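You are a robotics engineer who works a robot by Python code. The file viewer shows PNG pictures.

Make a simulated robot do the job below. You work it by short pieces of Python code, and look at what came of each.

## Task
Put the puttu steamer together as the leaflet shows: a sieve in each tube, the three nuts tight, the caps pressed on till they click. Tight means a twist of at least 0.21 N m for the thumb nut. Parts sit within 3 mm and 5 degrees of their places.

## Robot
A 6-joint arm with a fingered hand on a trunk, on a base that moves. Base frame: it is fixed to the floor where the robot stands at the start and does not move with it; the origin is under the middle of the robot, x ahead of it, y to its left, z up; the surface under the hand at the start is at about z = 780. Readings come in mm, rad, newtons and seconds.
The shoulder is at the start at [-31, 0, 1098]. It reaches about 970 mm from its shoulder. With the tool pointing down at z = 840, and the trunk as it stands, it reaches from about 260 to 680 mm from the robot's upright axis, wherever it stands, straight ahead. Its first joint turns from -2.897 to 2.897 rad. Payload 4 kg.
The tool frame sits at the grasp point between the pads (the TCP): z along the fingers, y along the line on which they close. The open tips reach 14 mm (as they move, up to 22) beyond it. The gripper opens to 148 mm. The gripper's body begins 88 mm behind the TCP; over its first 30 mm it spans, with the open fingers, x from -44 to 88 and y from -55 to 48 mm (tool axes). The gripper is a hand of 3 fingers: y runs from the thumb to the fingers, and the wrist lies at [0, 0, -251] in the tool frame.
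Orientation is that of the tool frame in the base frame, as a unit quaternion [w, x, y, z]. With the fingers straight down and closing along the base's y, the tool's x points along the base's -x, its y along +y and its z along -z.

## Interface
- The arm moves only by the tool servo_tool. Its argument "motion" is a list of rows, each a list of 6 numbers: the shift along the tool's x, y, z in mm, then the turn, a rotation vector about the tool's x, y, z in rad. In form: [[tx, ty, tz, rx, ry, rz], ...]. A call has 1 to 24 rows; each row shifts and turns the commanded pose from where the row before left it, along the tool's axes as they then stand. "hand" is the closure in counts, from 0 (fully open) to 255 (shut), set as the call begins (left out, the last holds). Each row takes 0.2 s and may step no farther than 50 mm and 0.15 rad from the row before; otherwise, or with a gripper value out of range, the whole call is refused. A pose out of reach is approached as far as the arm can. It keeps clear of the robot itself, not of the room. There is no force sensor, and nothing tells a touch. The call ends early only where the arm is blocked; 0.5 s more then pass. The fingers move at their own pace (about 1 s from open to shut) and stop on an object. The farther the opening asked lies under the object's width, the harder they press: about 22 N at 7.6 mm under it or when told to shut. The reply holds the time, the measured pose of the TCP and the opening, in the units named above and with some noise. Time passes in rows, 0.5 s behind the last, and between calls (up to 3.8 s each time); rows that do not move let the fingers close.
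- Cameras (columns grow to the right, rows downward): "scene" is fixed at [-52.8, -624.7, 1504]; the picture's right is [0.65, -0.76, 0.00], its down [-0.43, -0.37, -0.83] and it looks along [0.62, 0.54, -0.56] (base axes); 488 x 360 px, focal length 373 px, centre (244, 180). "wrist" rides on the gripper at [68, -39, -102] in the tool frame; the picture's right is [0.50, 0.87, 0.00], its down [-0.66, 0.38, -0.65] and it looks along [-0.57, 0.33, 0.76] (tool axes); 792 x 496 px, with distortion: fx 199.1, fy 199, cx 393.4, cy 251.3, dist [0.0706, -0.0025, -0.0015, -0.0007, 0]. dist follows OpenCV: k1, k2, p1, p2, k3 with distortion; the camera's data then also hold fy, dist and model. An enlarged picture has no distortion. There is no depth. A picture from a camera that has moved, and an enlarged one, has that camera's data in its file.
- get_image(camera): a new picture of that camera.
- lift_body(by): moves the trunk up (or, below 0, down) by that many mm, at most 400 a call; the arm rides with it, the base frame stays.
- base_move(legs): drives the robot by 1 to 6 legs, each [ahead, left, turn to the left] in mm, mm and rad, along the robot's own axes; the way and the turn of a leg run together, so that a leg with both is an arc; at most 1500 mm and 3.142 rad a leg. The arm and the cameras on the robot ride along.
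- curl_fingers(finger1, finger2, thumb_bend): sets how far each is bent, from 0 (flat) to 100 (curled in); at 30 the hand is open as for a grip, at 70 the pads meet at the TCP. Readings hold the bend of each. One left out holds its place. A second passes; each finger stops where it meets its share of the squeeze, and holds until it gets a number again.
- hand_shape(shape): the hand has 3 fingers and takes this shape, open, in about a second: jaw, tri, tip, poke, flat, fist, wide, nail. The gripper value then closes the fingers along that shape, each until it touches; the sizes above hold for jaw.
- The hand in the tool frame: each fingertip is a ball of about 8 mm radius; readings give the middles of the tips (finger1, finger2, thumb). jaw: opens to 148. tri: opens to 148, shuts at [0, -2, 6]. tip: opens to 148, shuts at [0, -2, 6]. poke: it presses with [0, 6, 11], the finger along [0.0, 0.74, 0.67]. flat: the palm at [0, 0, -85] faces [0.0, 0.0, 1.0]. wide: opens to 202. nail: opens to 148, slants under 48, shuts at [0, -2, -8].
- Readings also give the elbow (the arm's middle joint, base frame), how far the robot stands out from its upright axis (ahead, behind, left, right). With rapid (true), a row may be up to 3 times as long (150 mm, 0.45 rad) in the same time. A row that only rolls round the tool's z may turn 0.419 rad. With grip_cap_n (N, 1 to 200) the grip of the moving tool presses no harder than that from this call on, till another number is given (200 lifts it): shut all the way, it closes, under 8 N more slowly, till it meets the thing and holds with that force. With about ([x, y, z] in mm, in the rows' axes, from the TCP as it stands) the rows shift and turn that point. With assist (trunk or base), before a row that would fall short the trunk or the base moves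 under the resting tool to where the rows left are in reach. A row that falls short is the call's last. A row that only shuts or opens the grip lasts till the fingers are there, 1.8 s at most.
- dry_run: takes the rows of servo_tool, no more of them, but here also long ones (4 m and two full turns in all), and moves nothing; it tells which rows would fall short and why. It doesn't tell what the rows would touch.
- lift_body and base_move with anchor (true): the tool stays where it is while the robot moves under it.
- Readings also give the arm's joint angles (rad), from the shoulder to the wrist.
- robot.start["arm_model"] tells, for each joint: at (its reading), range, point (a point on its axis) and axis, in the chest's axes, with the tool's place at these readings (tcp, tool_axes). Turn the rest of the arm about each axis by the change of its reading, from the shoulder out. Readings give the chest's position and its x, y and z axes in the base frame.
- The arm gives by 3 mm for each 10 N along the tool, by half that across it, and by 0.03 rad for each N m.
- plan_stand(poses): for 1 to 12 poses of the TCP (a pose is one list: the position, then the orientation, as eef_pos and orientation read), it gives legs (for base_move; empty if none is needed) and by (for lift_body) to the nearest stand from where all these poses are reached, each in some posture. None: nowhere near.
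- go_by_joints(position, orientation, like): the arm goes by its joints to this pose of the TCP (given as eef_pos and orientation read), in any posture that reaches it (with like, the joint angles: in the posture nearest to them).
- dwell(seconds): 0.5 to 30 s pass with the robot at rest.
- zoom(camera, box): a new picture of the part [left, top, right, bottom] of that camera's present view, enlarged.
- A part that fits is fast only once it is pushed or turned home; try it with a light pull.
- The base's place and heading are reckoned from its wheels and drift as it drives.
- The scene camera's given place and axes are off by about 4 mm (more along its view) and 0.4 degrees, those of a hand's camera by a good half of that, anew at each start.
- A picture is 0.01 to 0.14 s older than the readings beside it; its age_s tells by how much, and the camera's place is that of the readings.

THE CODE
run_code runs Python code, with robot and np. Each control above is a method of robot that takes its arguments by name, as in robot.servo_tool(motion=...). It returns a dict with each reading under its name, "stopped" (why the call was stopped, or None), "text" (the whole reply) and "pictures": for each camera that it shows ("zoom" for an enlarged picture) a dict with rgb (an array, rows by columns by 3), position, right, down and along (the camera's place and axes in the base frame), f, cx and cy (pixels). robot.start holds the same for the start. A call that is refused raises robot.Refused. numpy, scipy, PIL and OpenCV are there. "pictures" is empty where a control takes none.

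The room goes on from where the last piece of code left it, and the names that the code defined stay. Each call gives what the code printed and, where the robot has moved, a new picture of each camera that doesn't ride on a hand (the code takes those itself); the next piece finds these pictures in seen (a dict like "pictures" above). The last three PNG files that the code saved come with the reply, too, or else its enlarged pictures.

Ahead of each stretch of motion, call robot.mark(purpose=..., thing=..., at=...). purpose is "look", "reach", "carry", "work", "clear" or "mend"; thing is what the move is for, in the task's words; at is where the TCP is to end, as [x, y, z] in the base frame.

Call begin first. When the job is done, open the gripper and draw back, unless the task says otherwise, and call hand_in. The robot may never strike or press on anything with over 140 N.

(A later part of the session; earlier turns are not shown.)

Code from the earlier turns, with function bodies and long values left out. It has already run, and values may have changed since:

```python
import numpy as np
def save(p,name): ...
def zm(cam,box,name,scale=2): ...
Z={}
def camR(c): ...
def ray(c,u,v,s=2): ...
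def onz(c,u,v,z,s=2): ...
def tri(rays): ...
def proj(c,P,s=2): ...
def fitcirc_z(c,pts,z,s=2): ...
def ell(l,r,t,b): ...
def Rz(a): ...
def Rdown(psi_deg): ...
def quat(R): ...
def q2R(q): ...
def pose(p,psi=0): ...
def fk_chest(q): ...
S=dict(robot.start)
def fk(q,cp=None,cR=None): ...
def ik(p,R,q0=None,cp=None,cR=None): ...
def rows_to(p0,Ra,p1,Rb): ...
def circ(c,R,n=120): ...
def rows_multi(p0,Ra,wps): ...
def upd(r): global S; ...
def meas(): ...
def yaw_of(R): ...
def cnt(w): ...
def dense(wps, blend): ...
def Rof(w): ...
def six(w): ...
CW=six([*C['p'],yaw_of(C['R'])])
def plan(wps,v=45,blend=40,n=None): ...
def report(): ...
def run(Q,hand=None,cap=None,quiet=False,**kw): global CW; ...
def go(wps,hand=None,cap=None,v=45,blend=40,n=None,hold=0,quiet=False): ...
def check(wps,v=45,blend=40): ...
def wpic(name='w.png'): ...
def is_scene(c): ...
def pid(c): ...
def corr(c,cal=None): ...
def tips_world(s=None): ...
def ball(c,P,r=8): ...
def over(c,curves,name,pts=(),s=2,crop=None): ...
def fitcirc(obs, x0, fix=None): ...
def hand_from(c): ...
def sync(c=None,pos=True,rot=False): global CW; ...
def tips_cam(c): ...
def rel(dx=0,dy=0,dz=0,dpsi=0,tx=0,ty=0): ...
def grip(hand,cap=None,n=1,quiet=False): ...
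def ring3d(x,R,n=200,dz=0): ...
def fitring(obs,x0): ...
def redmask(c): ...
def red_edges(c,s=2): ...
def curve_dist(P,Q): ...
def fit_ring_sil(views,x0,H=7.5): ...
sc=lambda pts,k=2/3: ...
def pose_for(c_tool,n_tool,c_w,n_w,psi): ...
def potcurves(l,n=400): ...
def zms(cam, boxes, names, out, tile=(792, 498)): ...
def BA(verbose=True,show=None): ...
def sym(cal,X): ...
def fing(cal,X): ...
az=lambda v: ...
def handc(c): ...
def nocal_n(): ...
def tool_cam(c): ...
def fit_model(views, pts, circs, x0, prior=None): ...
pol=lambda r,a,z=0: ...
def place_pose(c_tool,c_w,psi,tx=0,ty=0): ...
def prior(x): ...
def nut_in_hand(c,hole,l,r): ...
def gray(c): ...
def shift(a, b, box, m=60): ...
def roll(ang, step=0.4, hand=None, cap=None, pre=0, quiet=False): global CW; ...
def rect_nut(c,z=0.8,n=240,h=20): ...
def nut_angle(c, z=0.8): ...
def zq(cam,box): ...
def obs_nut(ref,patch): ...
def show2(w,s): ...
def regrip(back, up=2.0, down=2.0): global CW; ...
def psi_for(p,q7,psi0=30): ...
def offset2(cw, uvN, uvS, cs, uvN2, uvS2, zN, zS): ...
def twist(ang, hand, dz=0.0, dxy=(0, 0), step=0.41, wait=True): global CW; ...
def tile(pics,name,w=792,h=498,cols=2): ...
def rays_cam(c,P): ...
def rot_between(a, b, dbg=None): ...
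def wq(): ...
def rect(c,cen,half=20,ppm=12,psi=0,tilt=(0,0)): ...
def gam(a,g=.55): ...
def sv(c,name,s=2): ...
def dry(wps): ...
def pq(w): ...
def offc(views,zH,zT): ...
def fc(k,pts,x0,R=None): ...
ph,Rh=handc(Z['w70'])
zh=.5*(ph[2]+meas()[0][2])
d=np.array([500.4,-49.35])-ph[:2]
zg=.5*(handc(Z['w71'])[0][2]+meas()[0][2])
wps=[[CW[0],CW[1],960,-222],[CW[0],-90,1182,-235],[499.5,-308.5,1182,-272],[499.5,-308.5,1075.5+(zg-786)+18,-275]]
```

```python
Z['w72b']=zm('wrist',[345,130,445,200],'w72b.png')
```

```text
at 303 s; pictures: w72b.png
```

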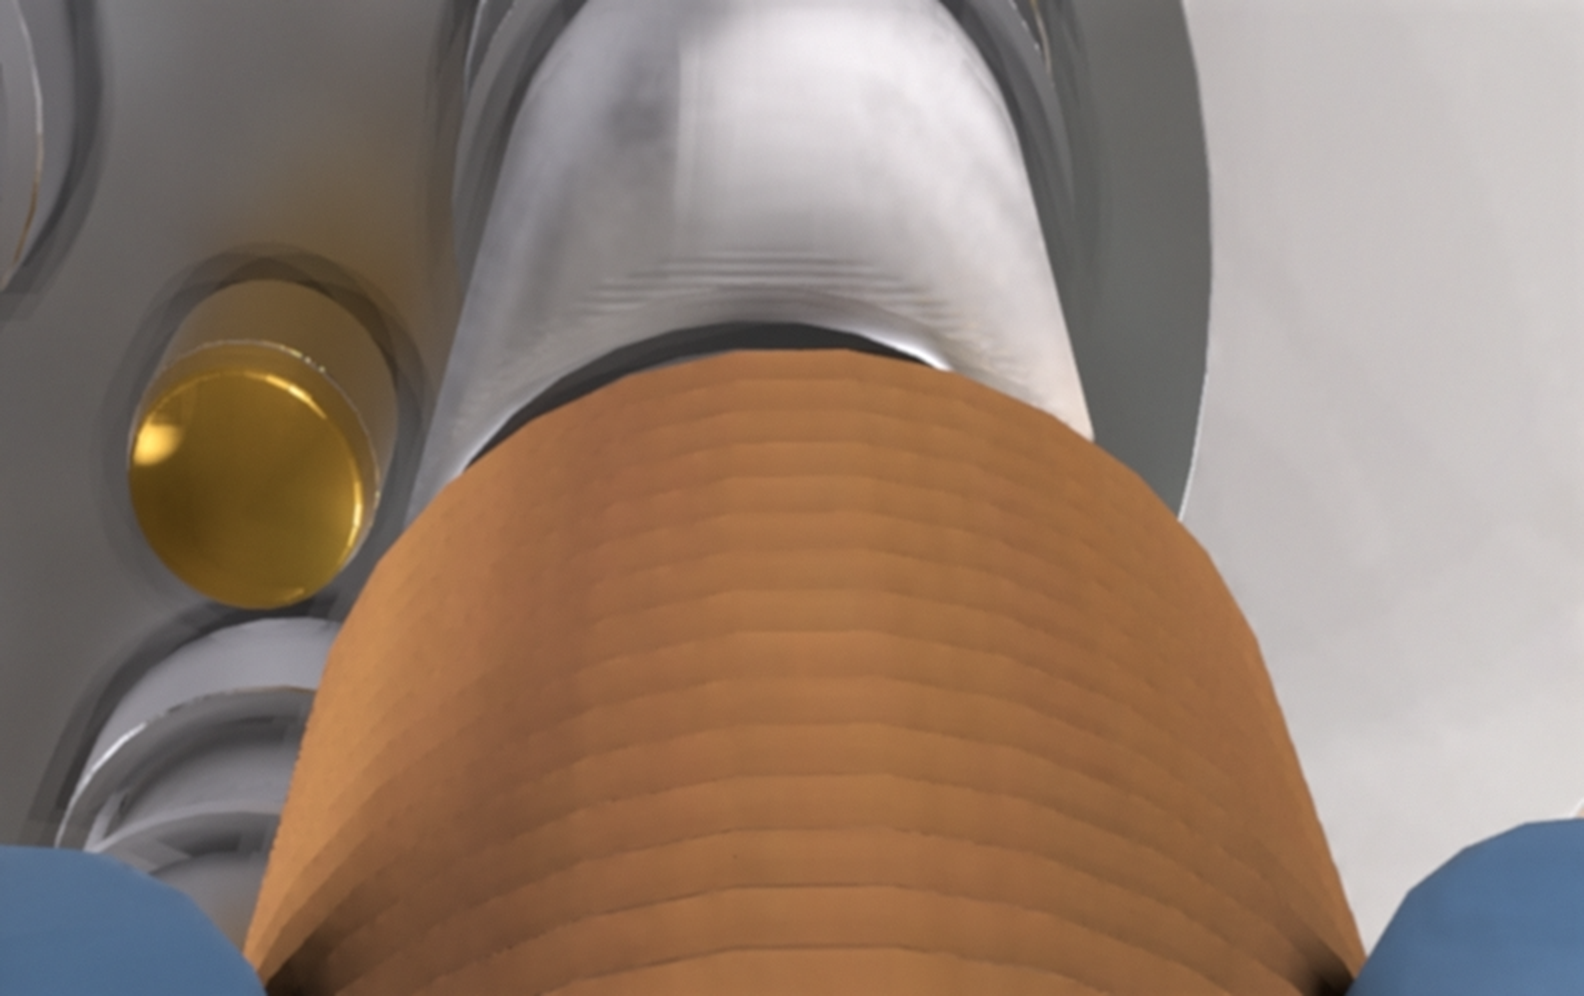

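```python
def sil(k,L,Rr,P):
    # vertical cylinder from its two outlines: sideways place (as a point near P) and radius
    c=corr(Z[k]);o=c['position'][:2];az=lambda p:np.arctan2(*ray(c,*p)[1][1::-1])
    a0=np.arctan2(P[1]-o[1],P[0]-o[0]);w=lambda a:(a-a0+np.pi)%(2*np.pi)-np.pi
    l=np.mean([w(az(p)) for p in L]);r=np.mean([w(az(p)) for p in Rr]);D=np.linalg.norm(np.array(P[:2])-o);m=a0+(l+r)/2
    return o+D*np.array([np.cos(m),np.sin(m)]),D*np.sin(abs(l-r)/2)
zb=1161.6-67.7
sw=[(790,348),(625,376),(520,428),(440,495),(380,562),(955,373),(1050,410),(1135,470),(1205,548)];ss=[(252,365),(300,440),(380,477),(490,494),(600,473),(665,425)]
tw=[(780,321),(630,345),(520,412),(470,462),(900,351)];ts=[(290,485),(330,545),(400,571),(480,582),(570,567),(630,500)]
mv=offc([('w72b',sw,tw),('s72',ss,ts)],zb+.8,1075.5)
print('tube R fixed',fc('w72b',tw,[0,0,1075.5],23.5),sil('w72b',[(466,300),(421,470)],[(1036,210),(1089,420)],[499,-310]),sil('s72',[(283,500),(268,700)],[(637,510),(617,700)],[499,-310]))
print('sleeve sil',sil('s72',[(272,60),(253,340)],[(703,200),(681,390)],[498,-309]))
print('sleeve top',fc('w72',[(552,670),(1052,670),(800,490),(800,886)],[0,0,zb+74]),'bot both',fitcirc([(Z['w72b'],sw),(Z['s72'],ss)],[498,-309,zb,29]))
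```

```text
w72b held [ 495.9 -308.1 1094.7   30. ] target [ 499.2 -309.7 1075.5   23.3]
s72 held [ 497.4 -308.5 1094.7   28.9] target [ 499.3 -308.7 1075.5   24. ]
move [2.5 0. ]
tube R fixed (array([ 499. , -309.5, 1075.5,   23.5]), 0.1) (array([ 499.2, -309.9]), np.float64(24.587115592263743)) (array([ 499., -310.]), np.float64(24.682664756160108))
sleeve sil (array([ 497.7, -308.5]), np.float64(29.529969660601115))
sleeve top (array([ 495.9, -308.8, 1167.9,   25.4]), 0.0) bot both (array([ 496.5, -309.1, 1095.7,   29.2]), array([-0.1,  0. ,  0. , -0. ,  0.2, -0.1,  0.1,  0.1,  0.2, -0.3,  0.2,  0. ,  0.2, -0.4, -0.1]))
at 303 s; pictures: none, as the robot has not moved
```

```python
go([rel(2.6,-.4,-6),rel(2.6,-.4,-28)],v=10,blend=4)
Z['w73']=zm('wrist',[310,120,480,290],'w73.png');Z['s73']=zm('scene',[276,150,330,200],'s73.png')
print(shift(Z['w72'],Z['w73'],(520,620,1090,900)),shift(Z['w72'],Z['w73'],(620,200,950,400)),handc(Z['w73'])[0],shift(Z['s72'],Z['s73'],(260,640,640,715),m=20))
```

```text
t 304.4 pos [ 500.8 -309.6 1133.3] yaw 84.65 | err [-1.3, -0.7, 0.11] mrad [1.5, 1.4, -6.1] | w 54.3 tips [[30.2, 17.9, 5.4], [-29.2, 18.1, 5.1], [-0.2, -32.3, 4.6]] q [0.73, 0.26, 0.0, 1.67, 0.07, 1.14, 2.48] stop None
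(array([ 1.2, -2. ], dtype=float32), 0.91) (array([6.5, 3.8], dtype=float32), 0.82) [ 501.3 -309.8 1134.1] (array([-0.6,  6. ]), 0.95)
at 304 s; pictures: scene, w73.png, s73.png
```

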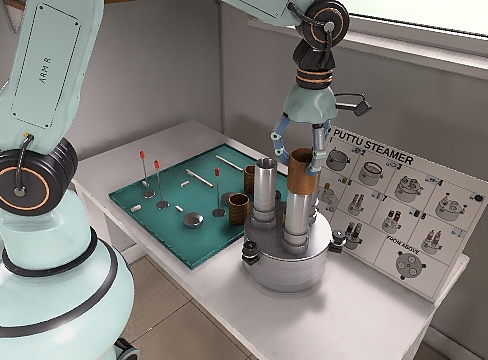

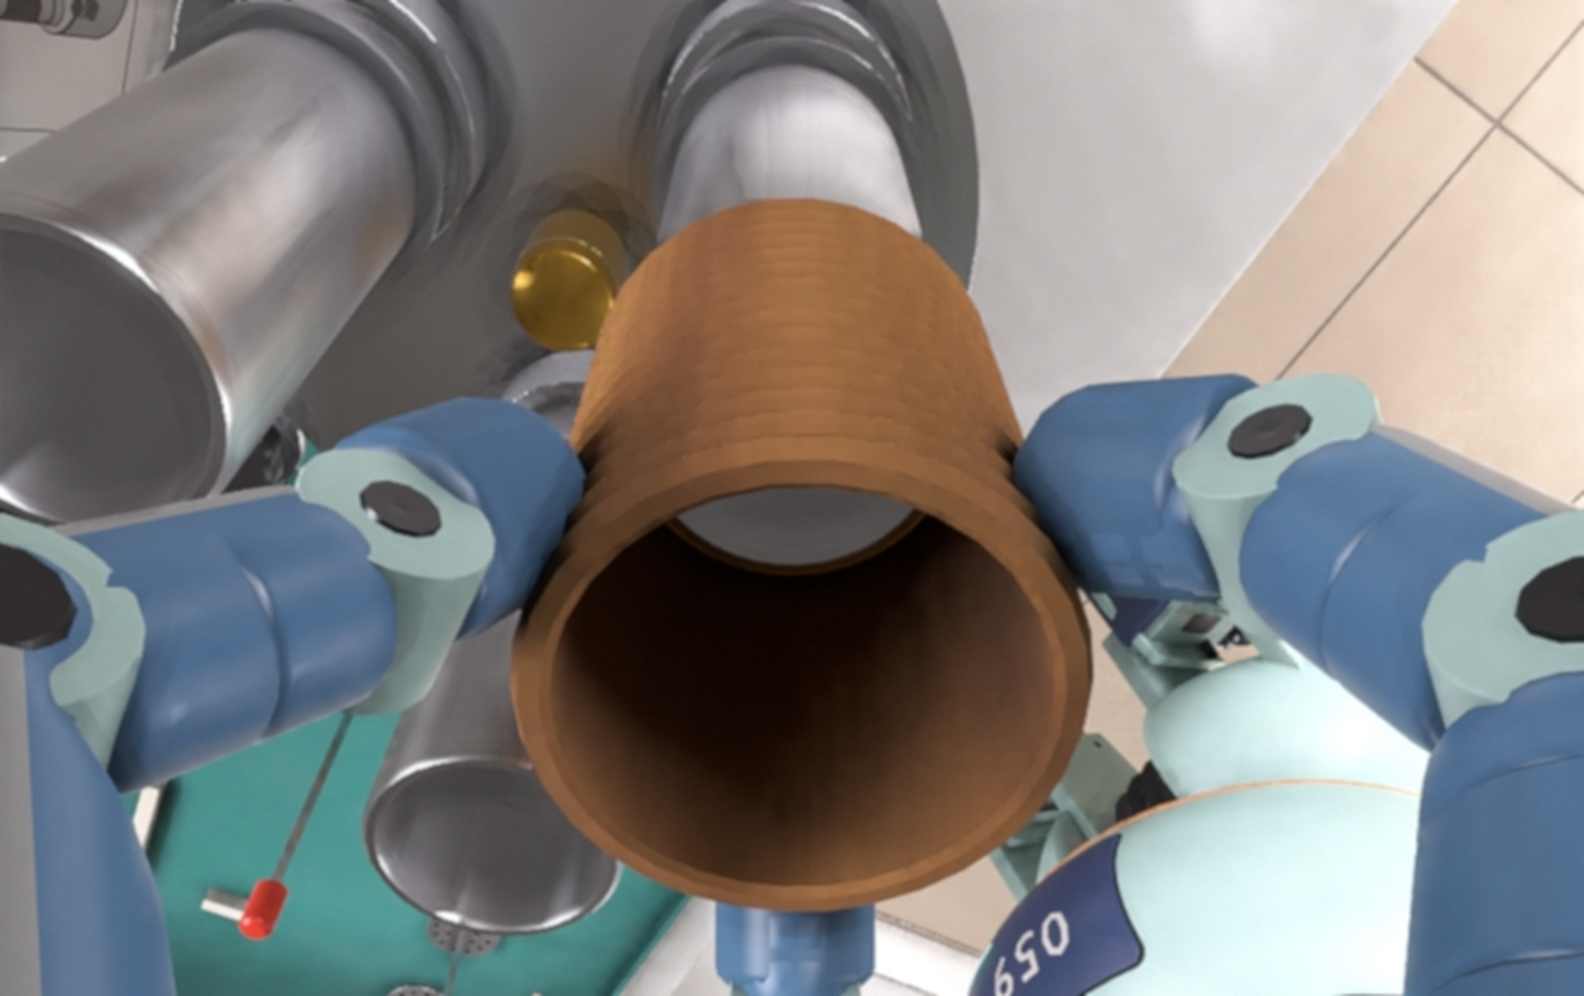

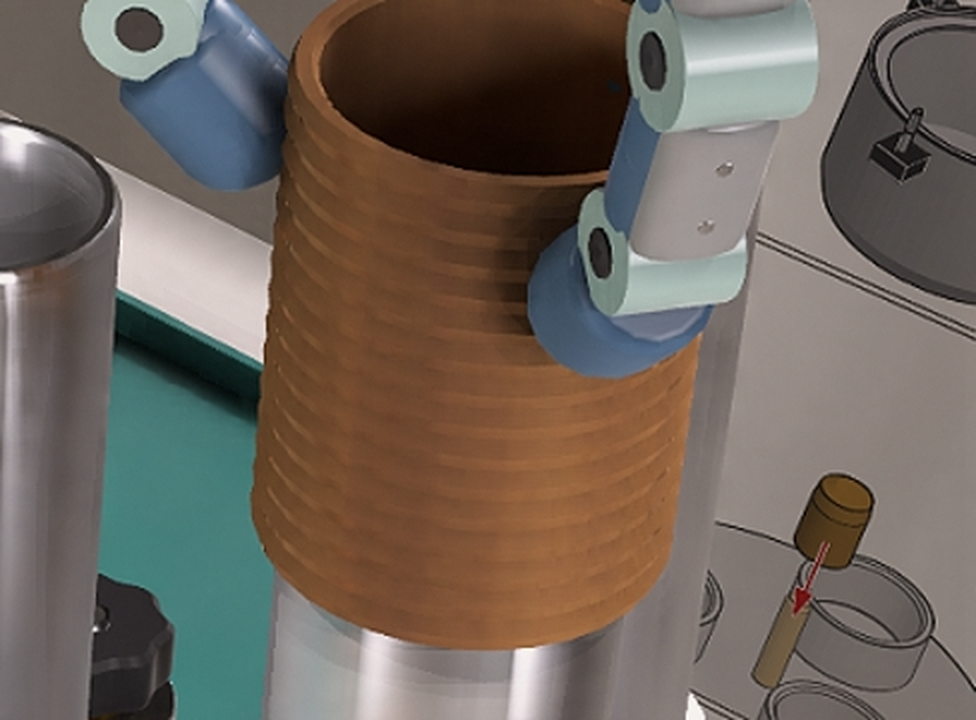

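```python
go([rel(0.3,0,-108.7)],v=20)
Z['w74']=zq('wrist',[310,120,480,290]);Z['s74']=zm('scene',[268,170,328,256],'s74.png')
print(handc(Z['w74'])[0]);sv(Z['w74'],'w74.png')
```

```text
t 306.3 pos [ 501.  -309.9 1025.6] yaw 84.73 | err [-1.4, -1.0, 1.11] mrad [0.0, 0.0, -4.7] | w 54.3 tips [[30.2, 17.9, 5.4], [-29.2, 18.1, 5.1], [-0.2, -32.3, 4.6]] q [0.71, 0.38, 0.0, 1.82, 0.08, 0.87, 2.47] stop None
[ 501.3 -308.  1026.8]
at 306 s; pictures: scene, s74.png, w74.png
```

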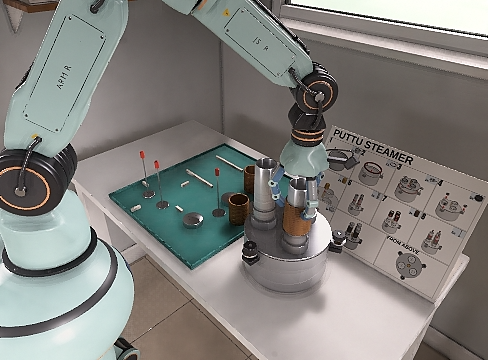

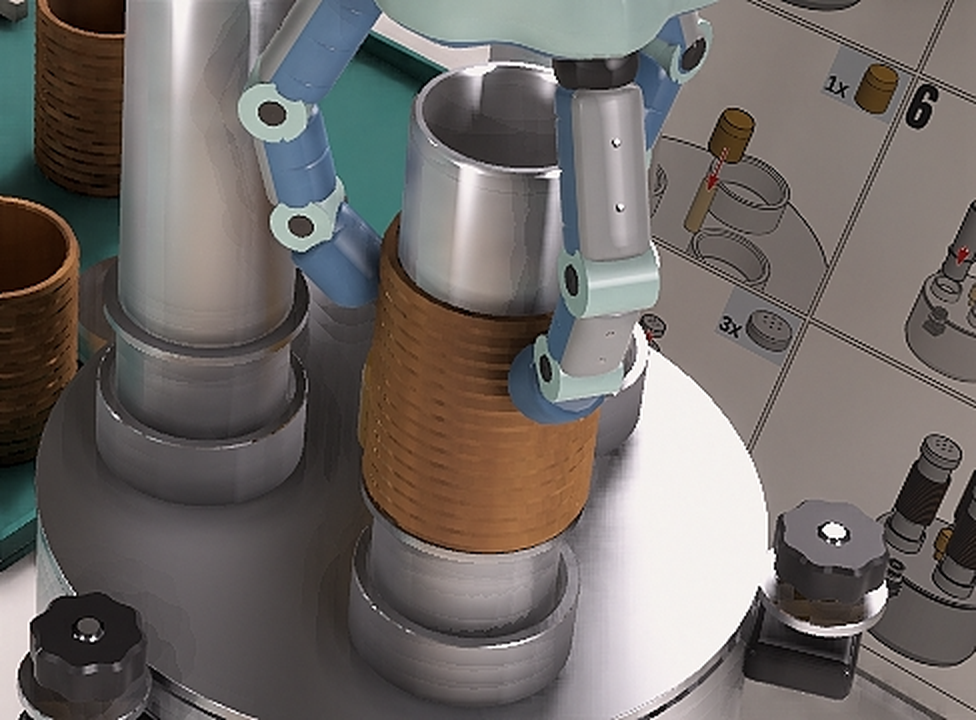

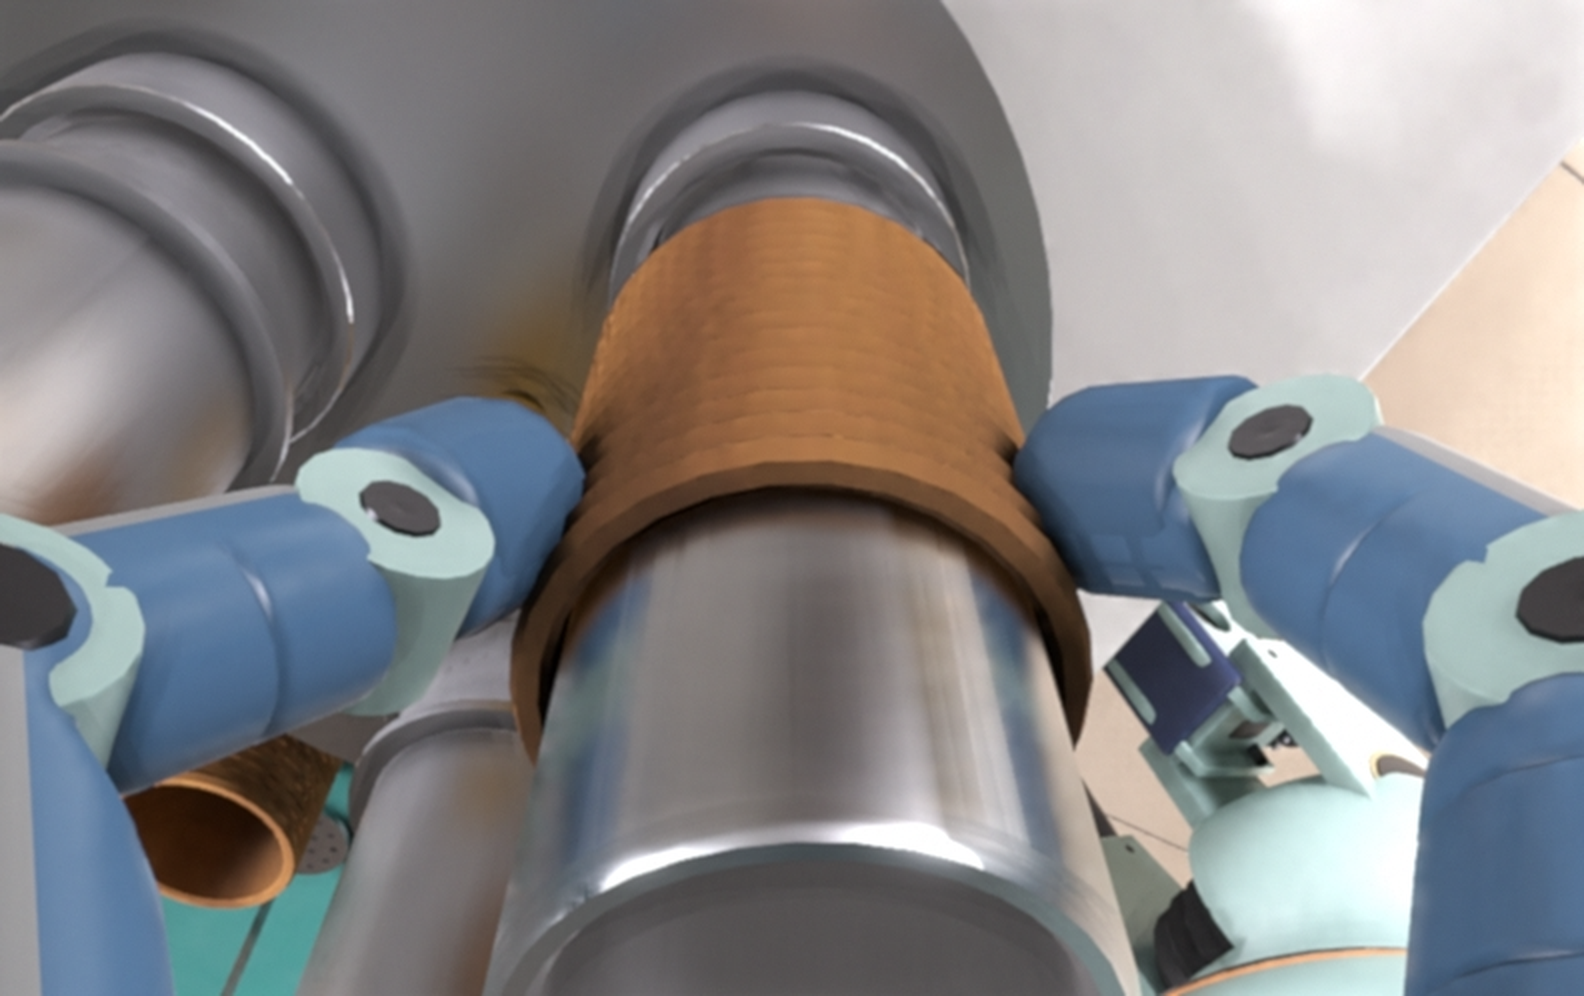

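```python
robot.mark(purpose='clear',thing='sleeve',at=[501,-309,1112])
grip(cnt(72),quiet=True)
robot.mark(purpose='reach',thing='sleeve',at=[590.4,-61.2,853])
wps=[rel(0,0,96),[590,-60,1115,-226],[590,-60,882,-224]]
check(wps,blend=25);go(wps,blend=25)
Z['w75']=zm('wrist',[290,130,500,290],'w75.png');Z['s75']=zm('scene',[200,130,336,260],'s75.png')
print(handc(Z['w75'])[0])
```

```text
15 rows
every row is in reach
t 310.7 pos [590.8 -61.7 883.4] yaw 135.44 | err [0.8, -1.7, 1.4] mrad [1.5, 3.7, -9.8] | w 71.7 tips [[38.5, 21.9, 6.2], [-38.2, 21.4, 6.1], [-0.8, -43.9, 6.7]] q [0.13, 0.59, 0.0, 1.94, 0.02, 0.52, 2.19] stop None
[591.1 -61.2 883.6]
at 311 s; pictures: scene, w75.png, s75.png
```

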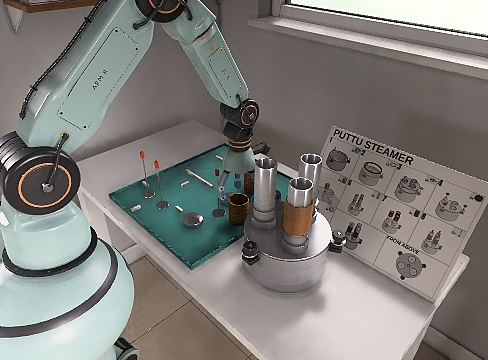

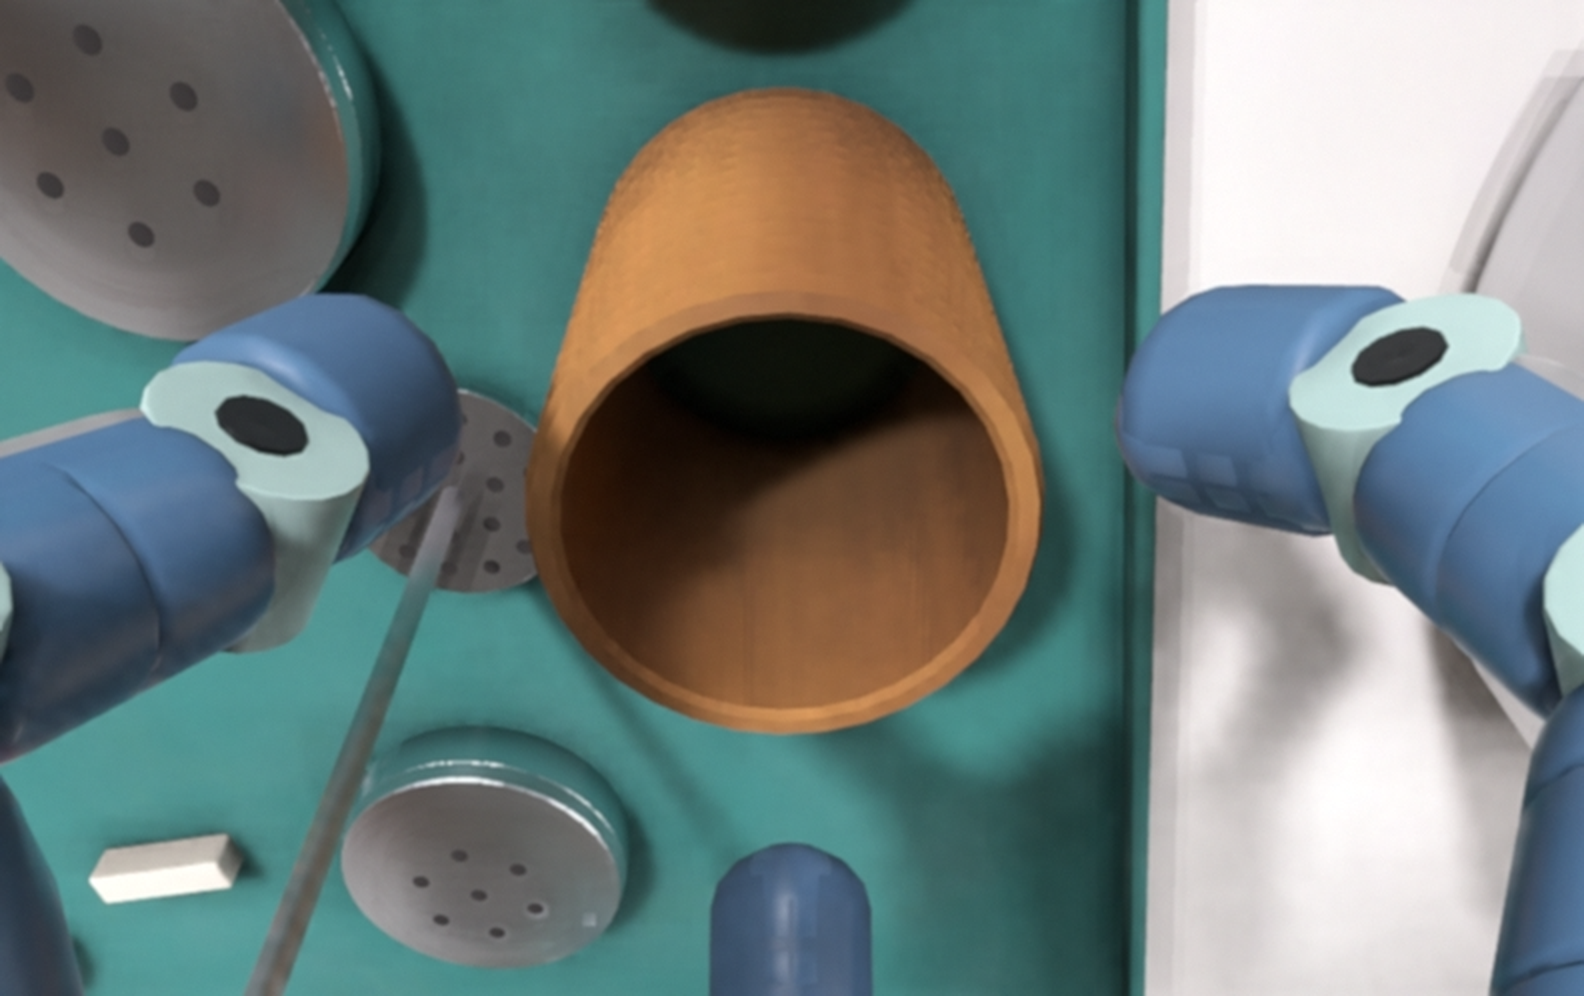

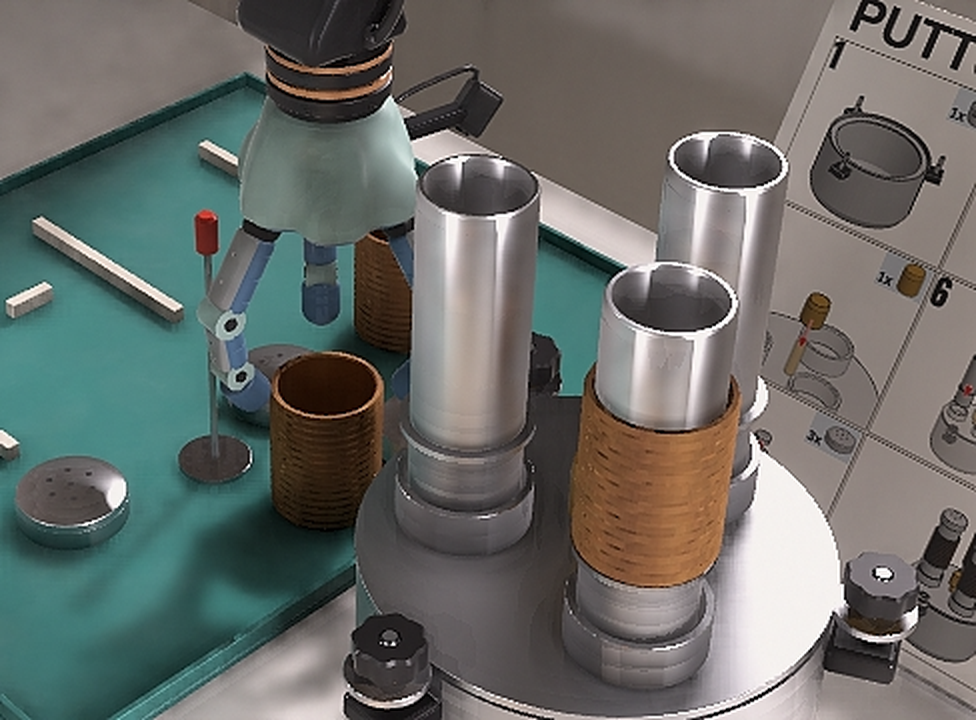

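```python
ph,Rh=handc(Z['w75']);zh=.5*(ph[2]+meas()[0][2])
T=fc('w75',[(562,503),(1009,503),(785,319),(785,708)],[0,0,860+ph[2]-zh]);d=T[0][:2]-ph[:2];print(T,d)
print('cap2',onz(corr(Z['w75']),115,142,806),'cap1',onz(corr(Z['w75']),479,895,806))
go([rel(d[0],d[1],-8),rel(d[0],d[1],853.5-zh)],v=20,blend=6,quiet=True)
grip(255)
Z['w76']=zq('wrist',[310,120,480,290]);zg=.5*(handc(Z['w76'])[0][2]+meas()[0][2]);print(zg)
robot.mark(purpose='carry',thing='sleeve',at=[516,-207,1027])
wps=[[CW[0],CW[1],1000,-224],[575,-90,1182,-248],[517.5,-206.5,1182,-272],[517.5,-206.5,1075.5+(zg-786)+20,-274]]
check(wps,blend=30)
if abs(S['grip_width']-54)<3:
    go(wps,blend=30)
    Z['w77']=zm('wrist',[345,130,445,200],'w77.png');Z['s77']=zm('scene',[240,128,294,178],'s77.png');Z['w77a']=zq('wrist',[310,120,480,290])
    print(handc(Z['w77'])[0])
```

```text
(array([590.3, -60.7, 860.1,  25.5]), 0.0) [-0.8  0.5]
cap2 [639.2  18.3 806. ] cap1 [490.3  31.1 806. ]
t 312.7 pos [590.  -61.8 853.7] yaw 135.44 | err [0.81, -2.33, 1.7] mrad [0.0, 0.0, -9.8] | w 52.3 tips [[30.4, 18.3, 4.3], [-29.3, 16.6, 5.7], [-0.5, -32.2, 4.4]] q [0.13, 0.66, 0.0, 1.94, 0.03, 0.45, 2.19] stop None
853.8502776107682
13 rows
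every row is in reach
t 315.7 pos [ 517.8 -208.1 1163.7] yaw 85.54 | err [0.3, -1.6, 0.35] mrad [1.4, -1.5, -8.0] | w 52.1 tips [[30.4, 18.3, 4.3], [-28.9, 16.6, 4.7], [-0.5, -32.2, 4.4]] q [0.52, 0.11, 0.0, 1.77, 0.05, 1.18, 2.68] stop None
[ 519.7 -206.9 1163.2]
at 316 s; pictures: scene, w77.png, s77.png
```

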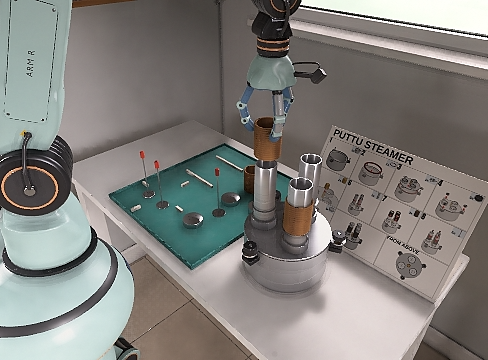

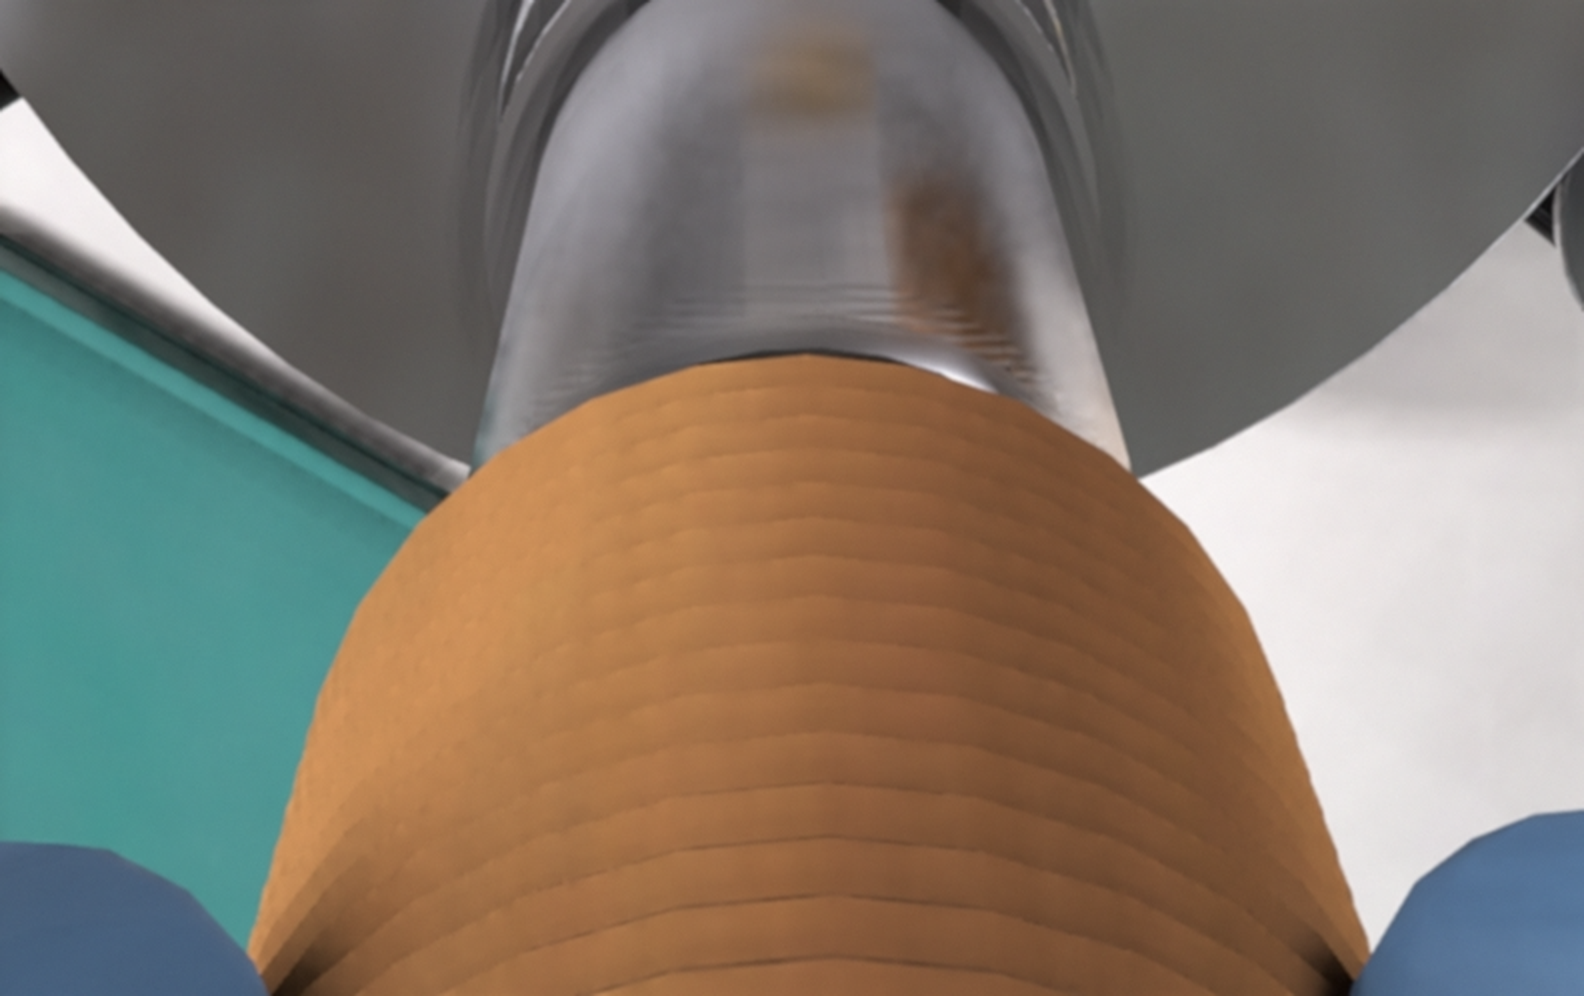

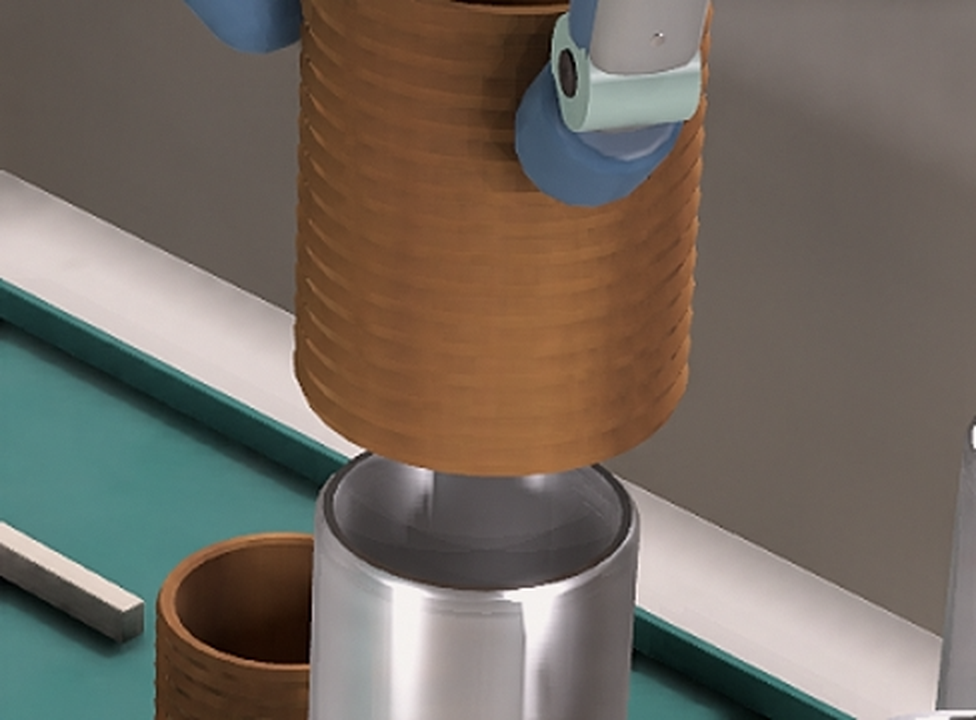

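```python
def lat(views):
    # views: (picture, held xy, target xy) -> move, from the offsets across each sight line
    A=[];b=[]
    for k,H,T in views:
        l=np.array(T[:2])-corr(Z[k])['position'][:2];l/=np.linalg.norm(l);pp=np.array([-l[1],l[0]]);A.append(pp);b.append((np.array(T[:2])-np.array(H[:2]))@pp);print(k,np.array(H[:2]),np.array(T[:2]),'across %.2f'%b[-1])
    x=np.linalg.solve(A,b);print('move',x);return x
zb=1163.4-67.85;P=[516.5,-207]
H=fc('w77',[(805,353),(690,366),(590,400),(495,455),(420,522),(358,608),(925,370),(1025,403),(1110,458),(1187,524),(1245,606)],[0,0,zb+.8],29.3)[0]
mv=lat([('w77',H,sil('w77',[(520,240),(472,460)],[(1070,240),(1130,460)],P)[0]),('s77',sil('s77',[(298,200),(294,360)],[(699,200),(689,370)],P)[0],sil('s77',[(314,530),(309,700)],[(639,530),(632,700)],P)[0])])
print(fc('s77',[(295,375),(330,432),(400,463),(490,476),(590,462),(660,425),(688,385)],[0,0,zb+.8]),fc('s77',[(323,510),(632,520),(480,590),(380,570),(580,573)],[0,0,1075.5]))
sv(Z['w77a'],'a.png')
```

```text
w77 [ 518.4 -206.7] [ 517.7 -206.4] across 0.46
s77 [ 516.7 -207.3] [ 516.3 -206.8] across 0.72
move [-0.7  0.4]
(array([ 519.3, -205. , 1096.4,   29.6]), 0.7) (array([ 515.2, -207.3, 1075.5,   23.7]), 0.2)
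at 316 s; pictures: a.png
```

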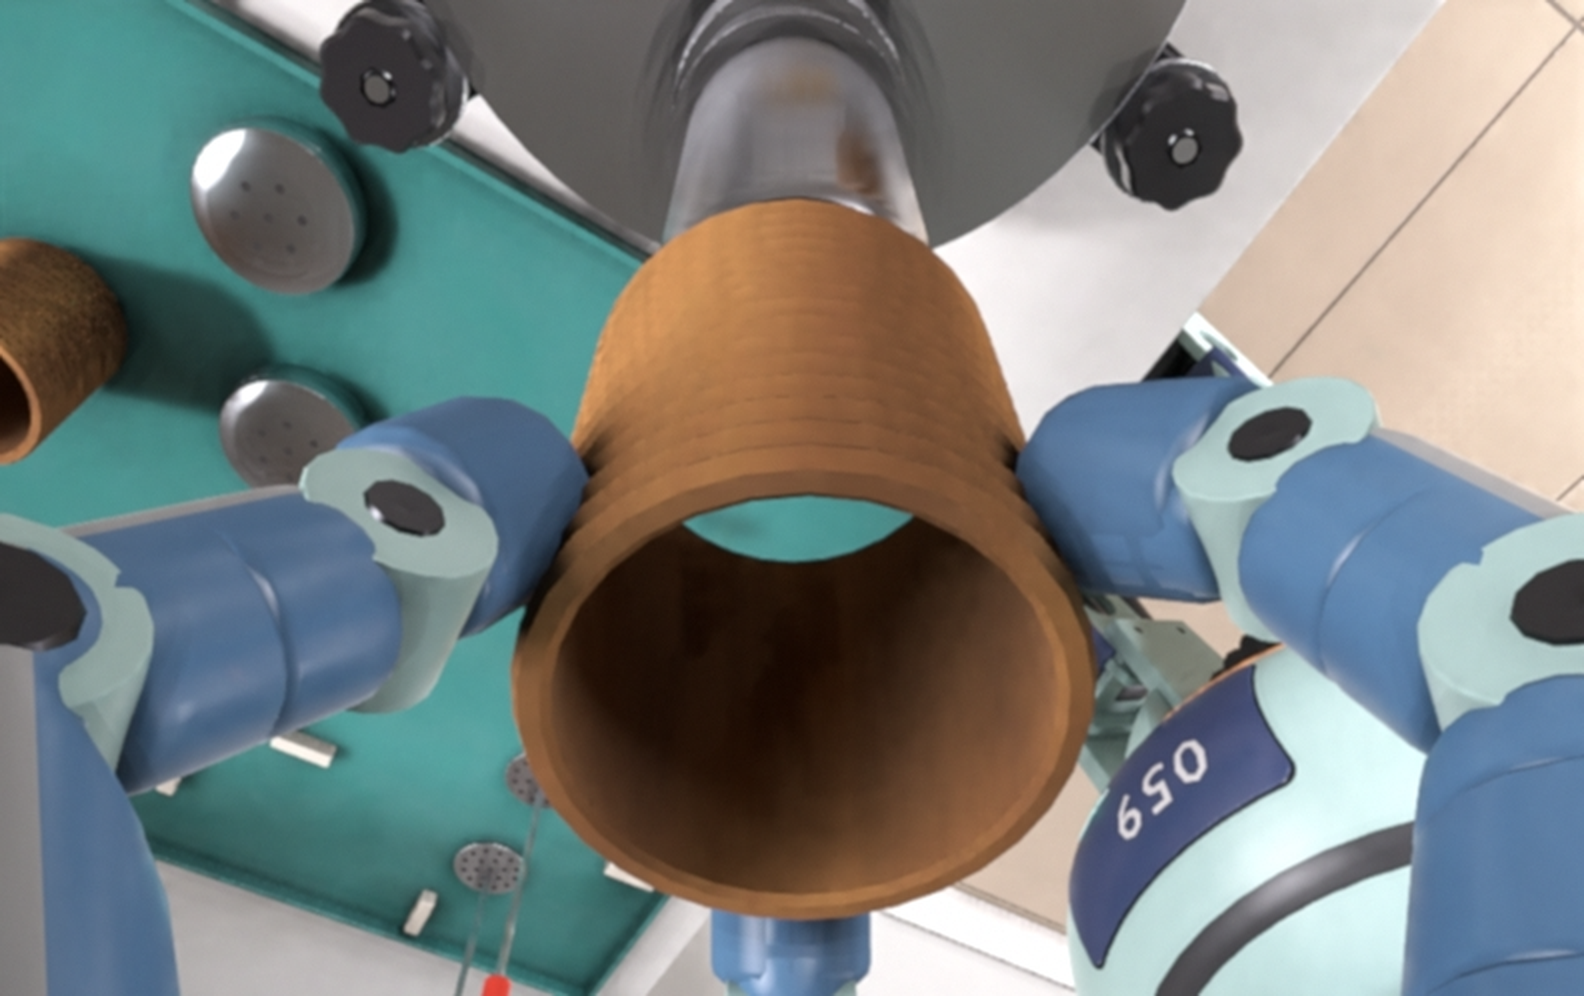

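```python
z0=CW[2]
go([rel(-.8,.4,-6),rel(-.8,.4,-31)],v=12,blend=4)
Z['w78']=zq('wrist',[310,120,480,290]);sh=shift(Z['w77a'],Z['w78'],(520,620,1090,900));ez=meas()[0][2]-CW[2];print(sh,ez)
if np.abs(sh[0]).max()<8 and ez<3:
    go([rel(0,0,(z0-(zb-958.8)-2)-CW[2])],v=22)
Z['s78']=zm('scene',[234,150,300,240],'s78.png');print(handc(zq('wrist',[310,120,480,290]))[0])
```

```text
t 316.8 pos [ 516.6 -207.7 1133.5] yaw 85.70 | err [-0.1, -1.6, 1.15] mrad [0.0, 0.0, -5.2] | w 52.1 tips [[30.4, 18.3, 4.3], [-28.9, 16.6, 4.7], [-0.5, -32.2, 4.4]] q [0.52, 0.13, 0.0, 1.83, 0.06, 1.09, 2.68] stop None
(array([0.9, 0.4], dtype=float32), 0.97) 1.1497223892317834
t 318.6 pos [ 515.7 -208.1 1025.6] yaw 85.70 | err [-1.0, -2.0, 1.0] mrad [0.0, 0.0, -5.2] | w 52.1 tips [[30.4, 18.3, 4.3], [-28.9, 16.6, 4.7], [-0.5, -32.2, 4.4]] q [0.5, 0.28, 0.0, 1.98, 0.07, 0.8, 2.67] stop None
[ 517.9 -206.2 1024.3]
at 319 s; pictures: scene, s78.png
```

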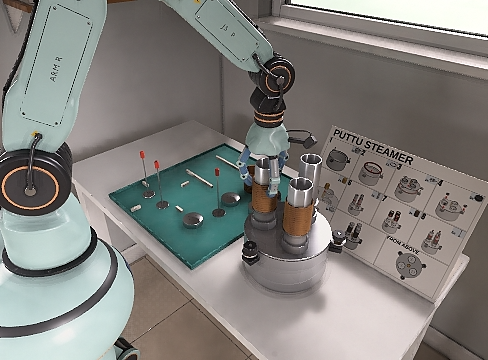

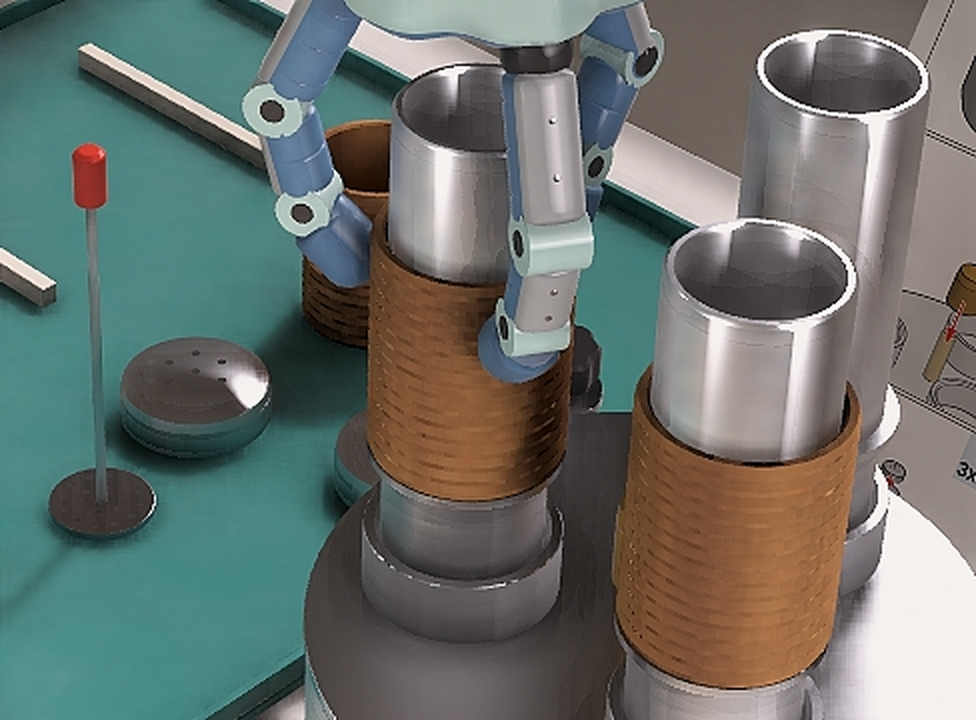

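```python
robot.mark(purpose='clear',thing='sleeve',at=[517,-207,1112])
grip(cnt(72),quiet=True)
robot.mark(purpose='reach',thing='sleeve',at=[741,10,853])
wps=[rel(0,0,96),[610,-110,1112,-255],[740.3,11.5,960,-238],[740.3,11.5,882,-238]]
check(wps,blend=25);go(wps,blend=25)
Z['w79']=zm('wrist',[290,130,500,290],'w79.png')
print(handc(Z['w79'])[0])
```

```text
14 rows
every row is in reach
t 322.8 pos [741.5   7.3 883.4] yaw 121.43 | err [1.2, -4.2, 1.4] mrad [-1.7, 1.0, -9.9] | w 71.9 tips [[37.8, 22.4, 5.9], [-37.8, 22.3, 5.9], [-0.4, -44.0, 5.6]] q [-0.01, 0.87, 0.0, 1.32, 0.0, 0.85, 2.61] stop None
[741.6   8.9 882.3]
at 323 s; pictures: scene, w79.png
```

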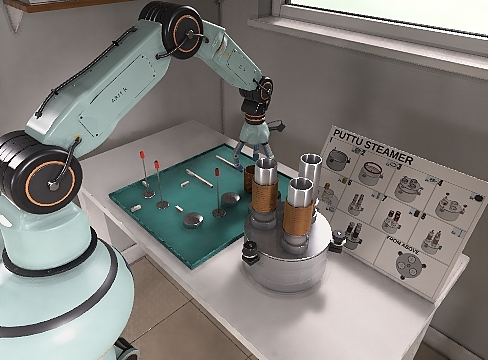

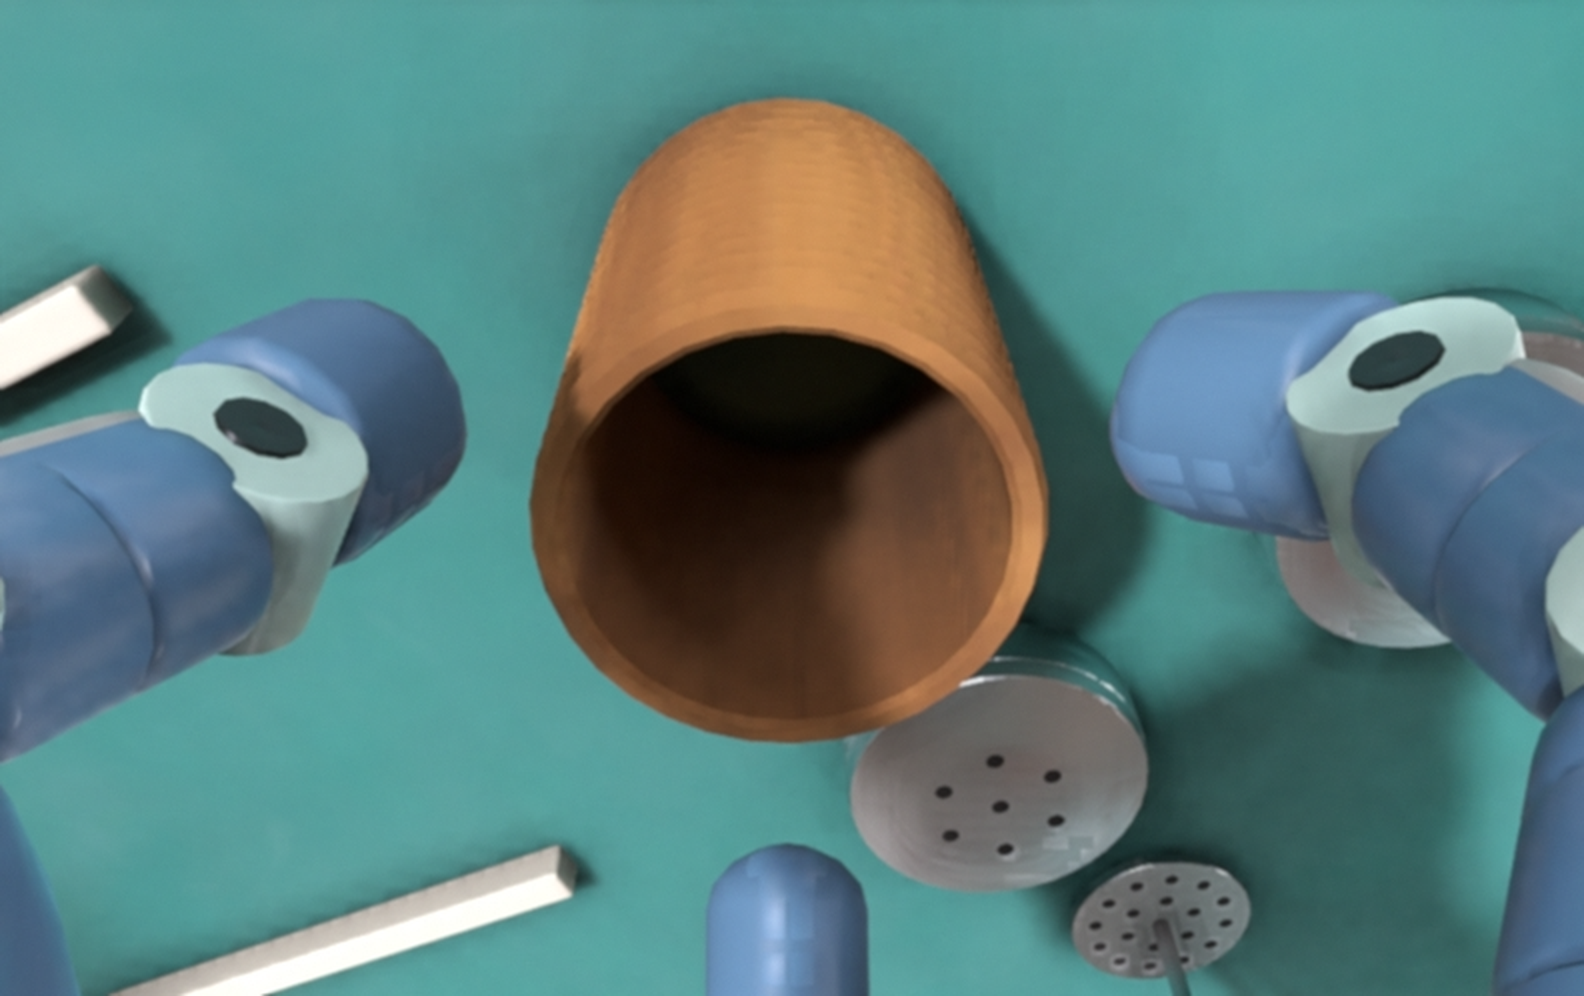

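```python
ph,Rh=handc(Z['w79']);zh=.5*(ph[2]+meas()[0][2])
T=fc('w79',[(567,515),(1013,515),(790,333),(790,718)],[0,0,860+ph[2]-zh]);d=T[0][:2]-ph[:2];print(T,d)
go([rel(d[0],d[1],-8),rel(d[0],d[1],853.5-zh)],v=20,blend=6,quiet=True)
grip(255)
Z['w80']=zq('wrist',[310,120,480,290]);zg=.5*(handc(Z['w80'])[0][2]+meas()[0][2]);print(zg)
robot.mark(purpose='carry',thing='sleeve',at=[598,-271,1027])
wps=[[CW[0],CW[1],930,-238],[655,-140,1184,-265],[598.5,-269.5,1182,-275],[598.5,-269.5,1075.5+(zg-786)+20,-275]]
check(wps,blend=30)
if abs(S['grip_width']-54)<3:
    go(wps,blend=30)
    Z['w81']=zm('wrist',[345,130,445,200],'w81.png');Z['s81']=zm('scene',[286,122,340,172],'s81.png');Z['w81a']=zq('wrist',[310,120,480,290])
    print(handc(Z['w81'])[0])
```

```text
(array([739.8,   9.7, 859.4,  25.5]), 0.1) [-1.9  0.8]
t 325.1 pos [741.5   9.4 853.5] yaw 121.33 | err [3.05, -2.92, 0.83] mrad [1.0, 1.7, -11.6] | w 53.3 tips [[30.4, 17.8, 5.1], [-30.2, 17.3, 5.1], [0.3, -32.5, 4.5]] q [-0.01, 0.92, 0.0, 1.32, -0.0, 0.81, 2.61] stop None
853.6574381319853
14 rows
every row is in reach
t 328.3 pos [ 597.8 -271.2 1163.4] yaw 84.73 | err [-0.7, -1.7, 0.24] mrad [7.1, 1.1, -4.7] | w 53.3 tips [[29.6, 17.0, 4.4], [-29.0, 18.1, 5.0], [0.3, -32.5, 4.5]] q [0.55, 0.38, 0.0, 1.38, 0.06, 1.31, 2.66] stop None
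[ 597.6 -271.3 1162.8]
at 328 s; pictures: scene, w81.png, s81.png
```

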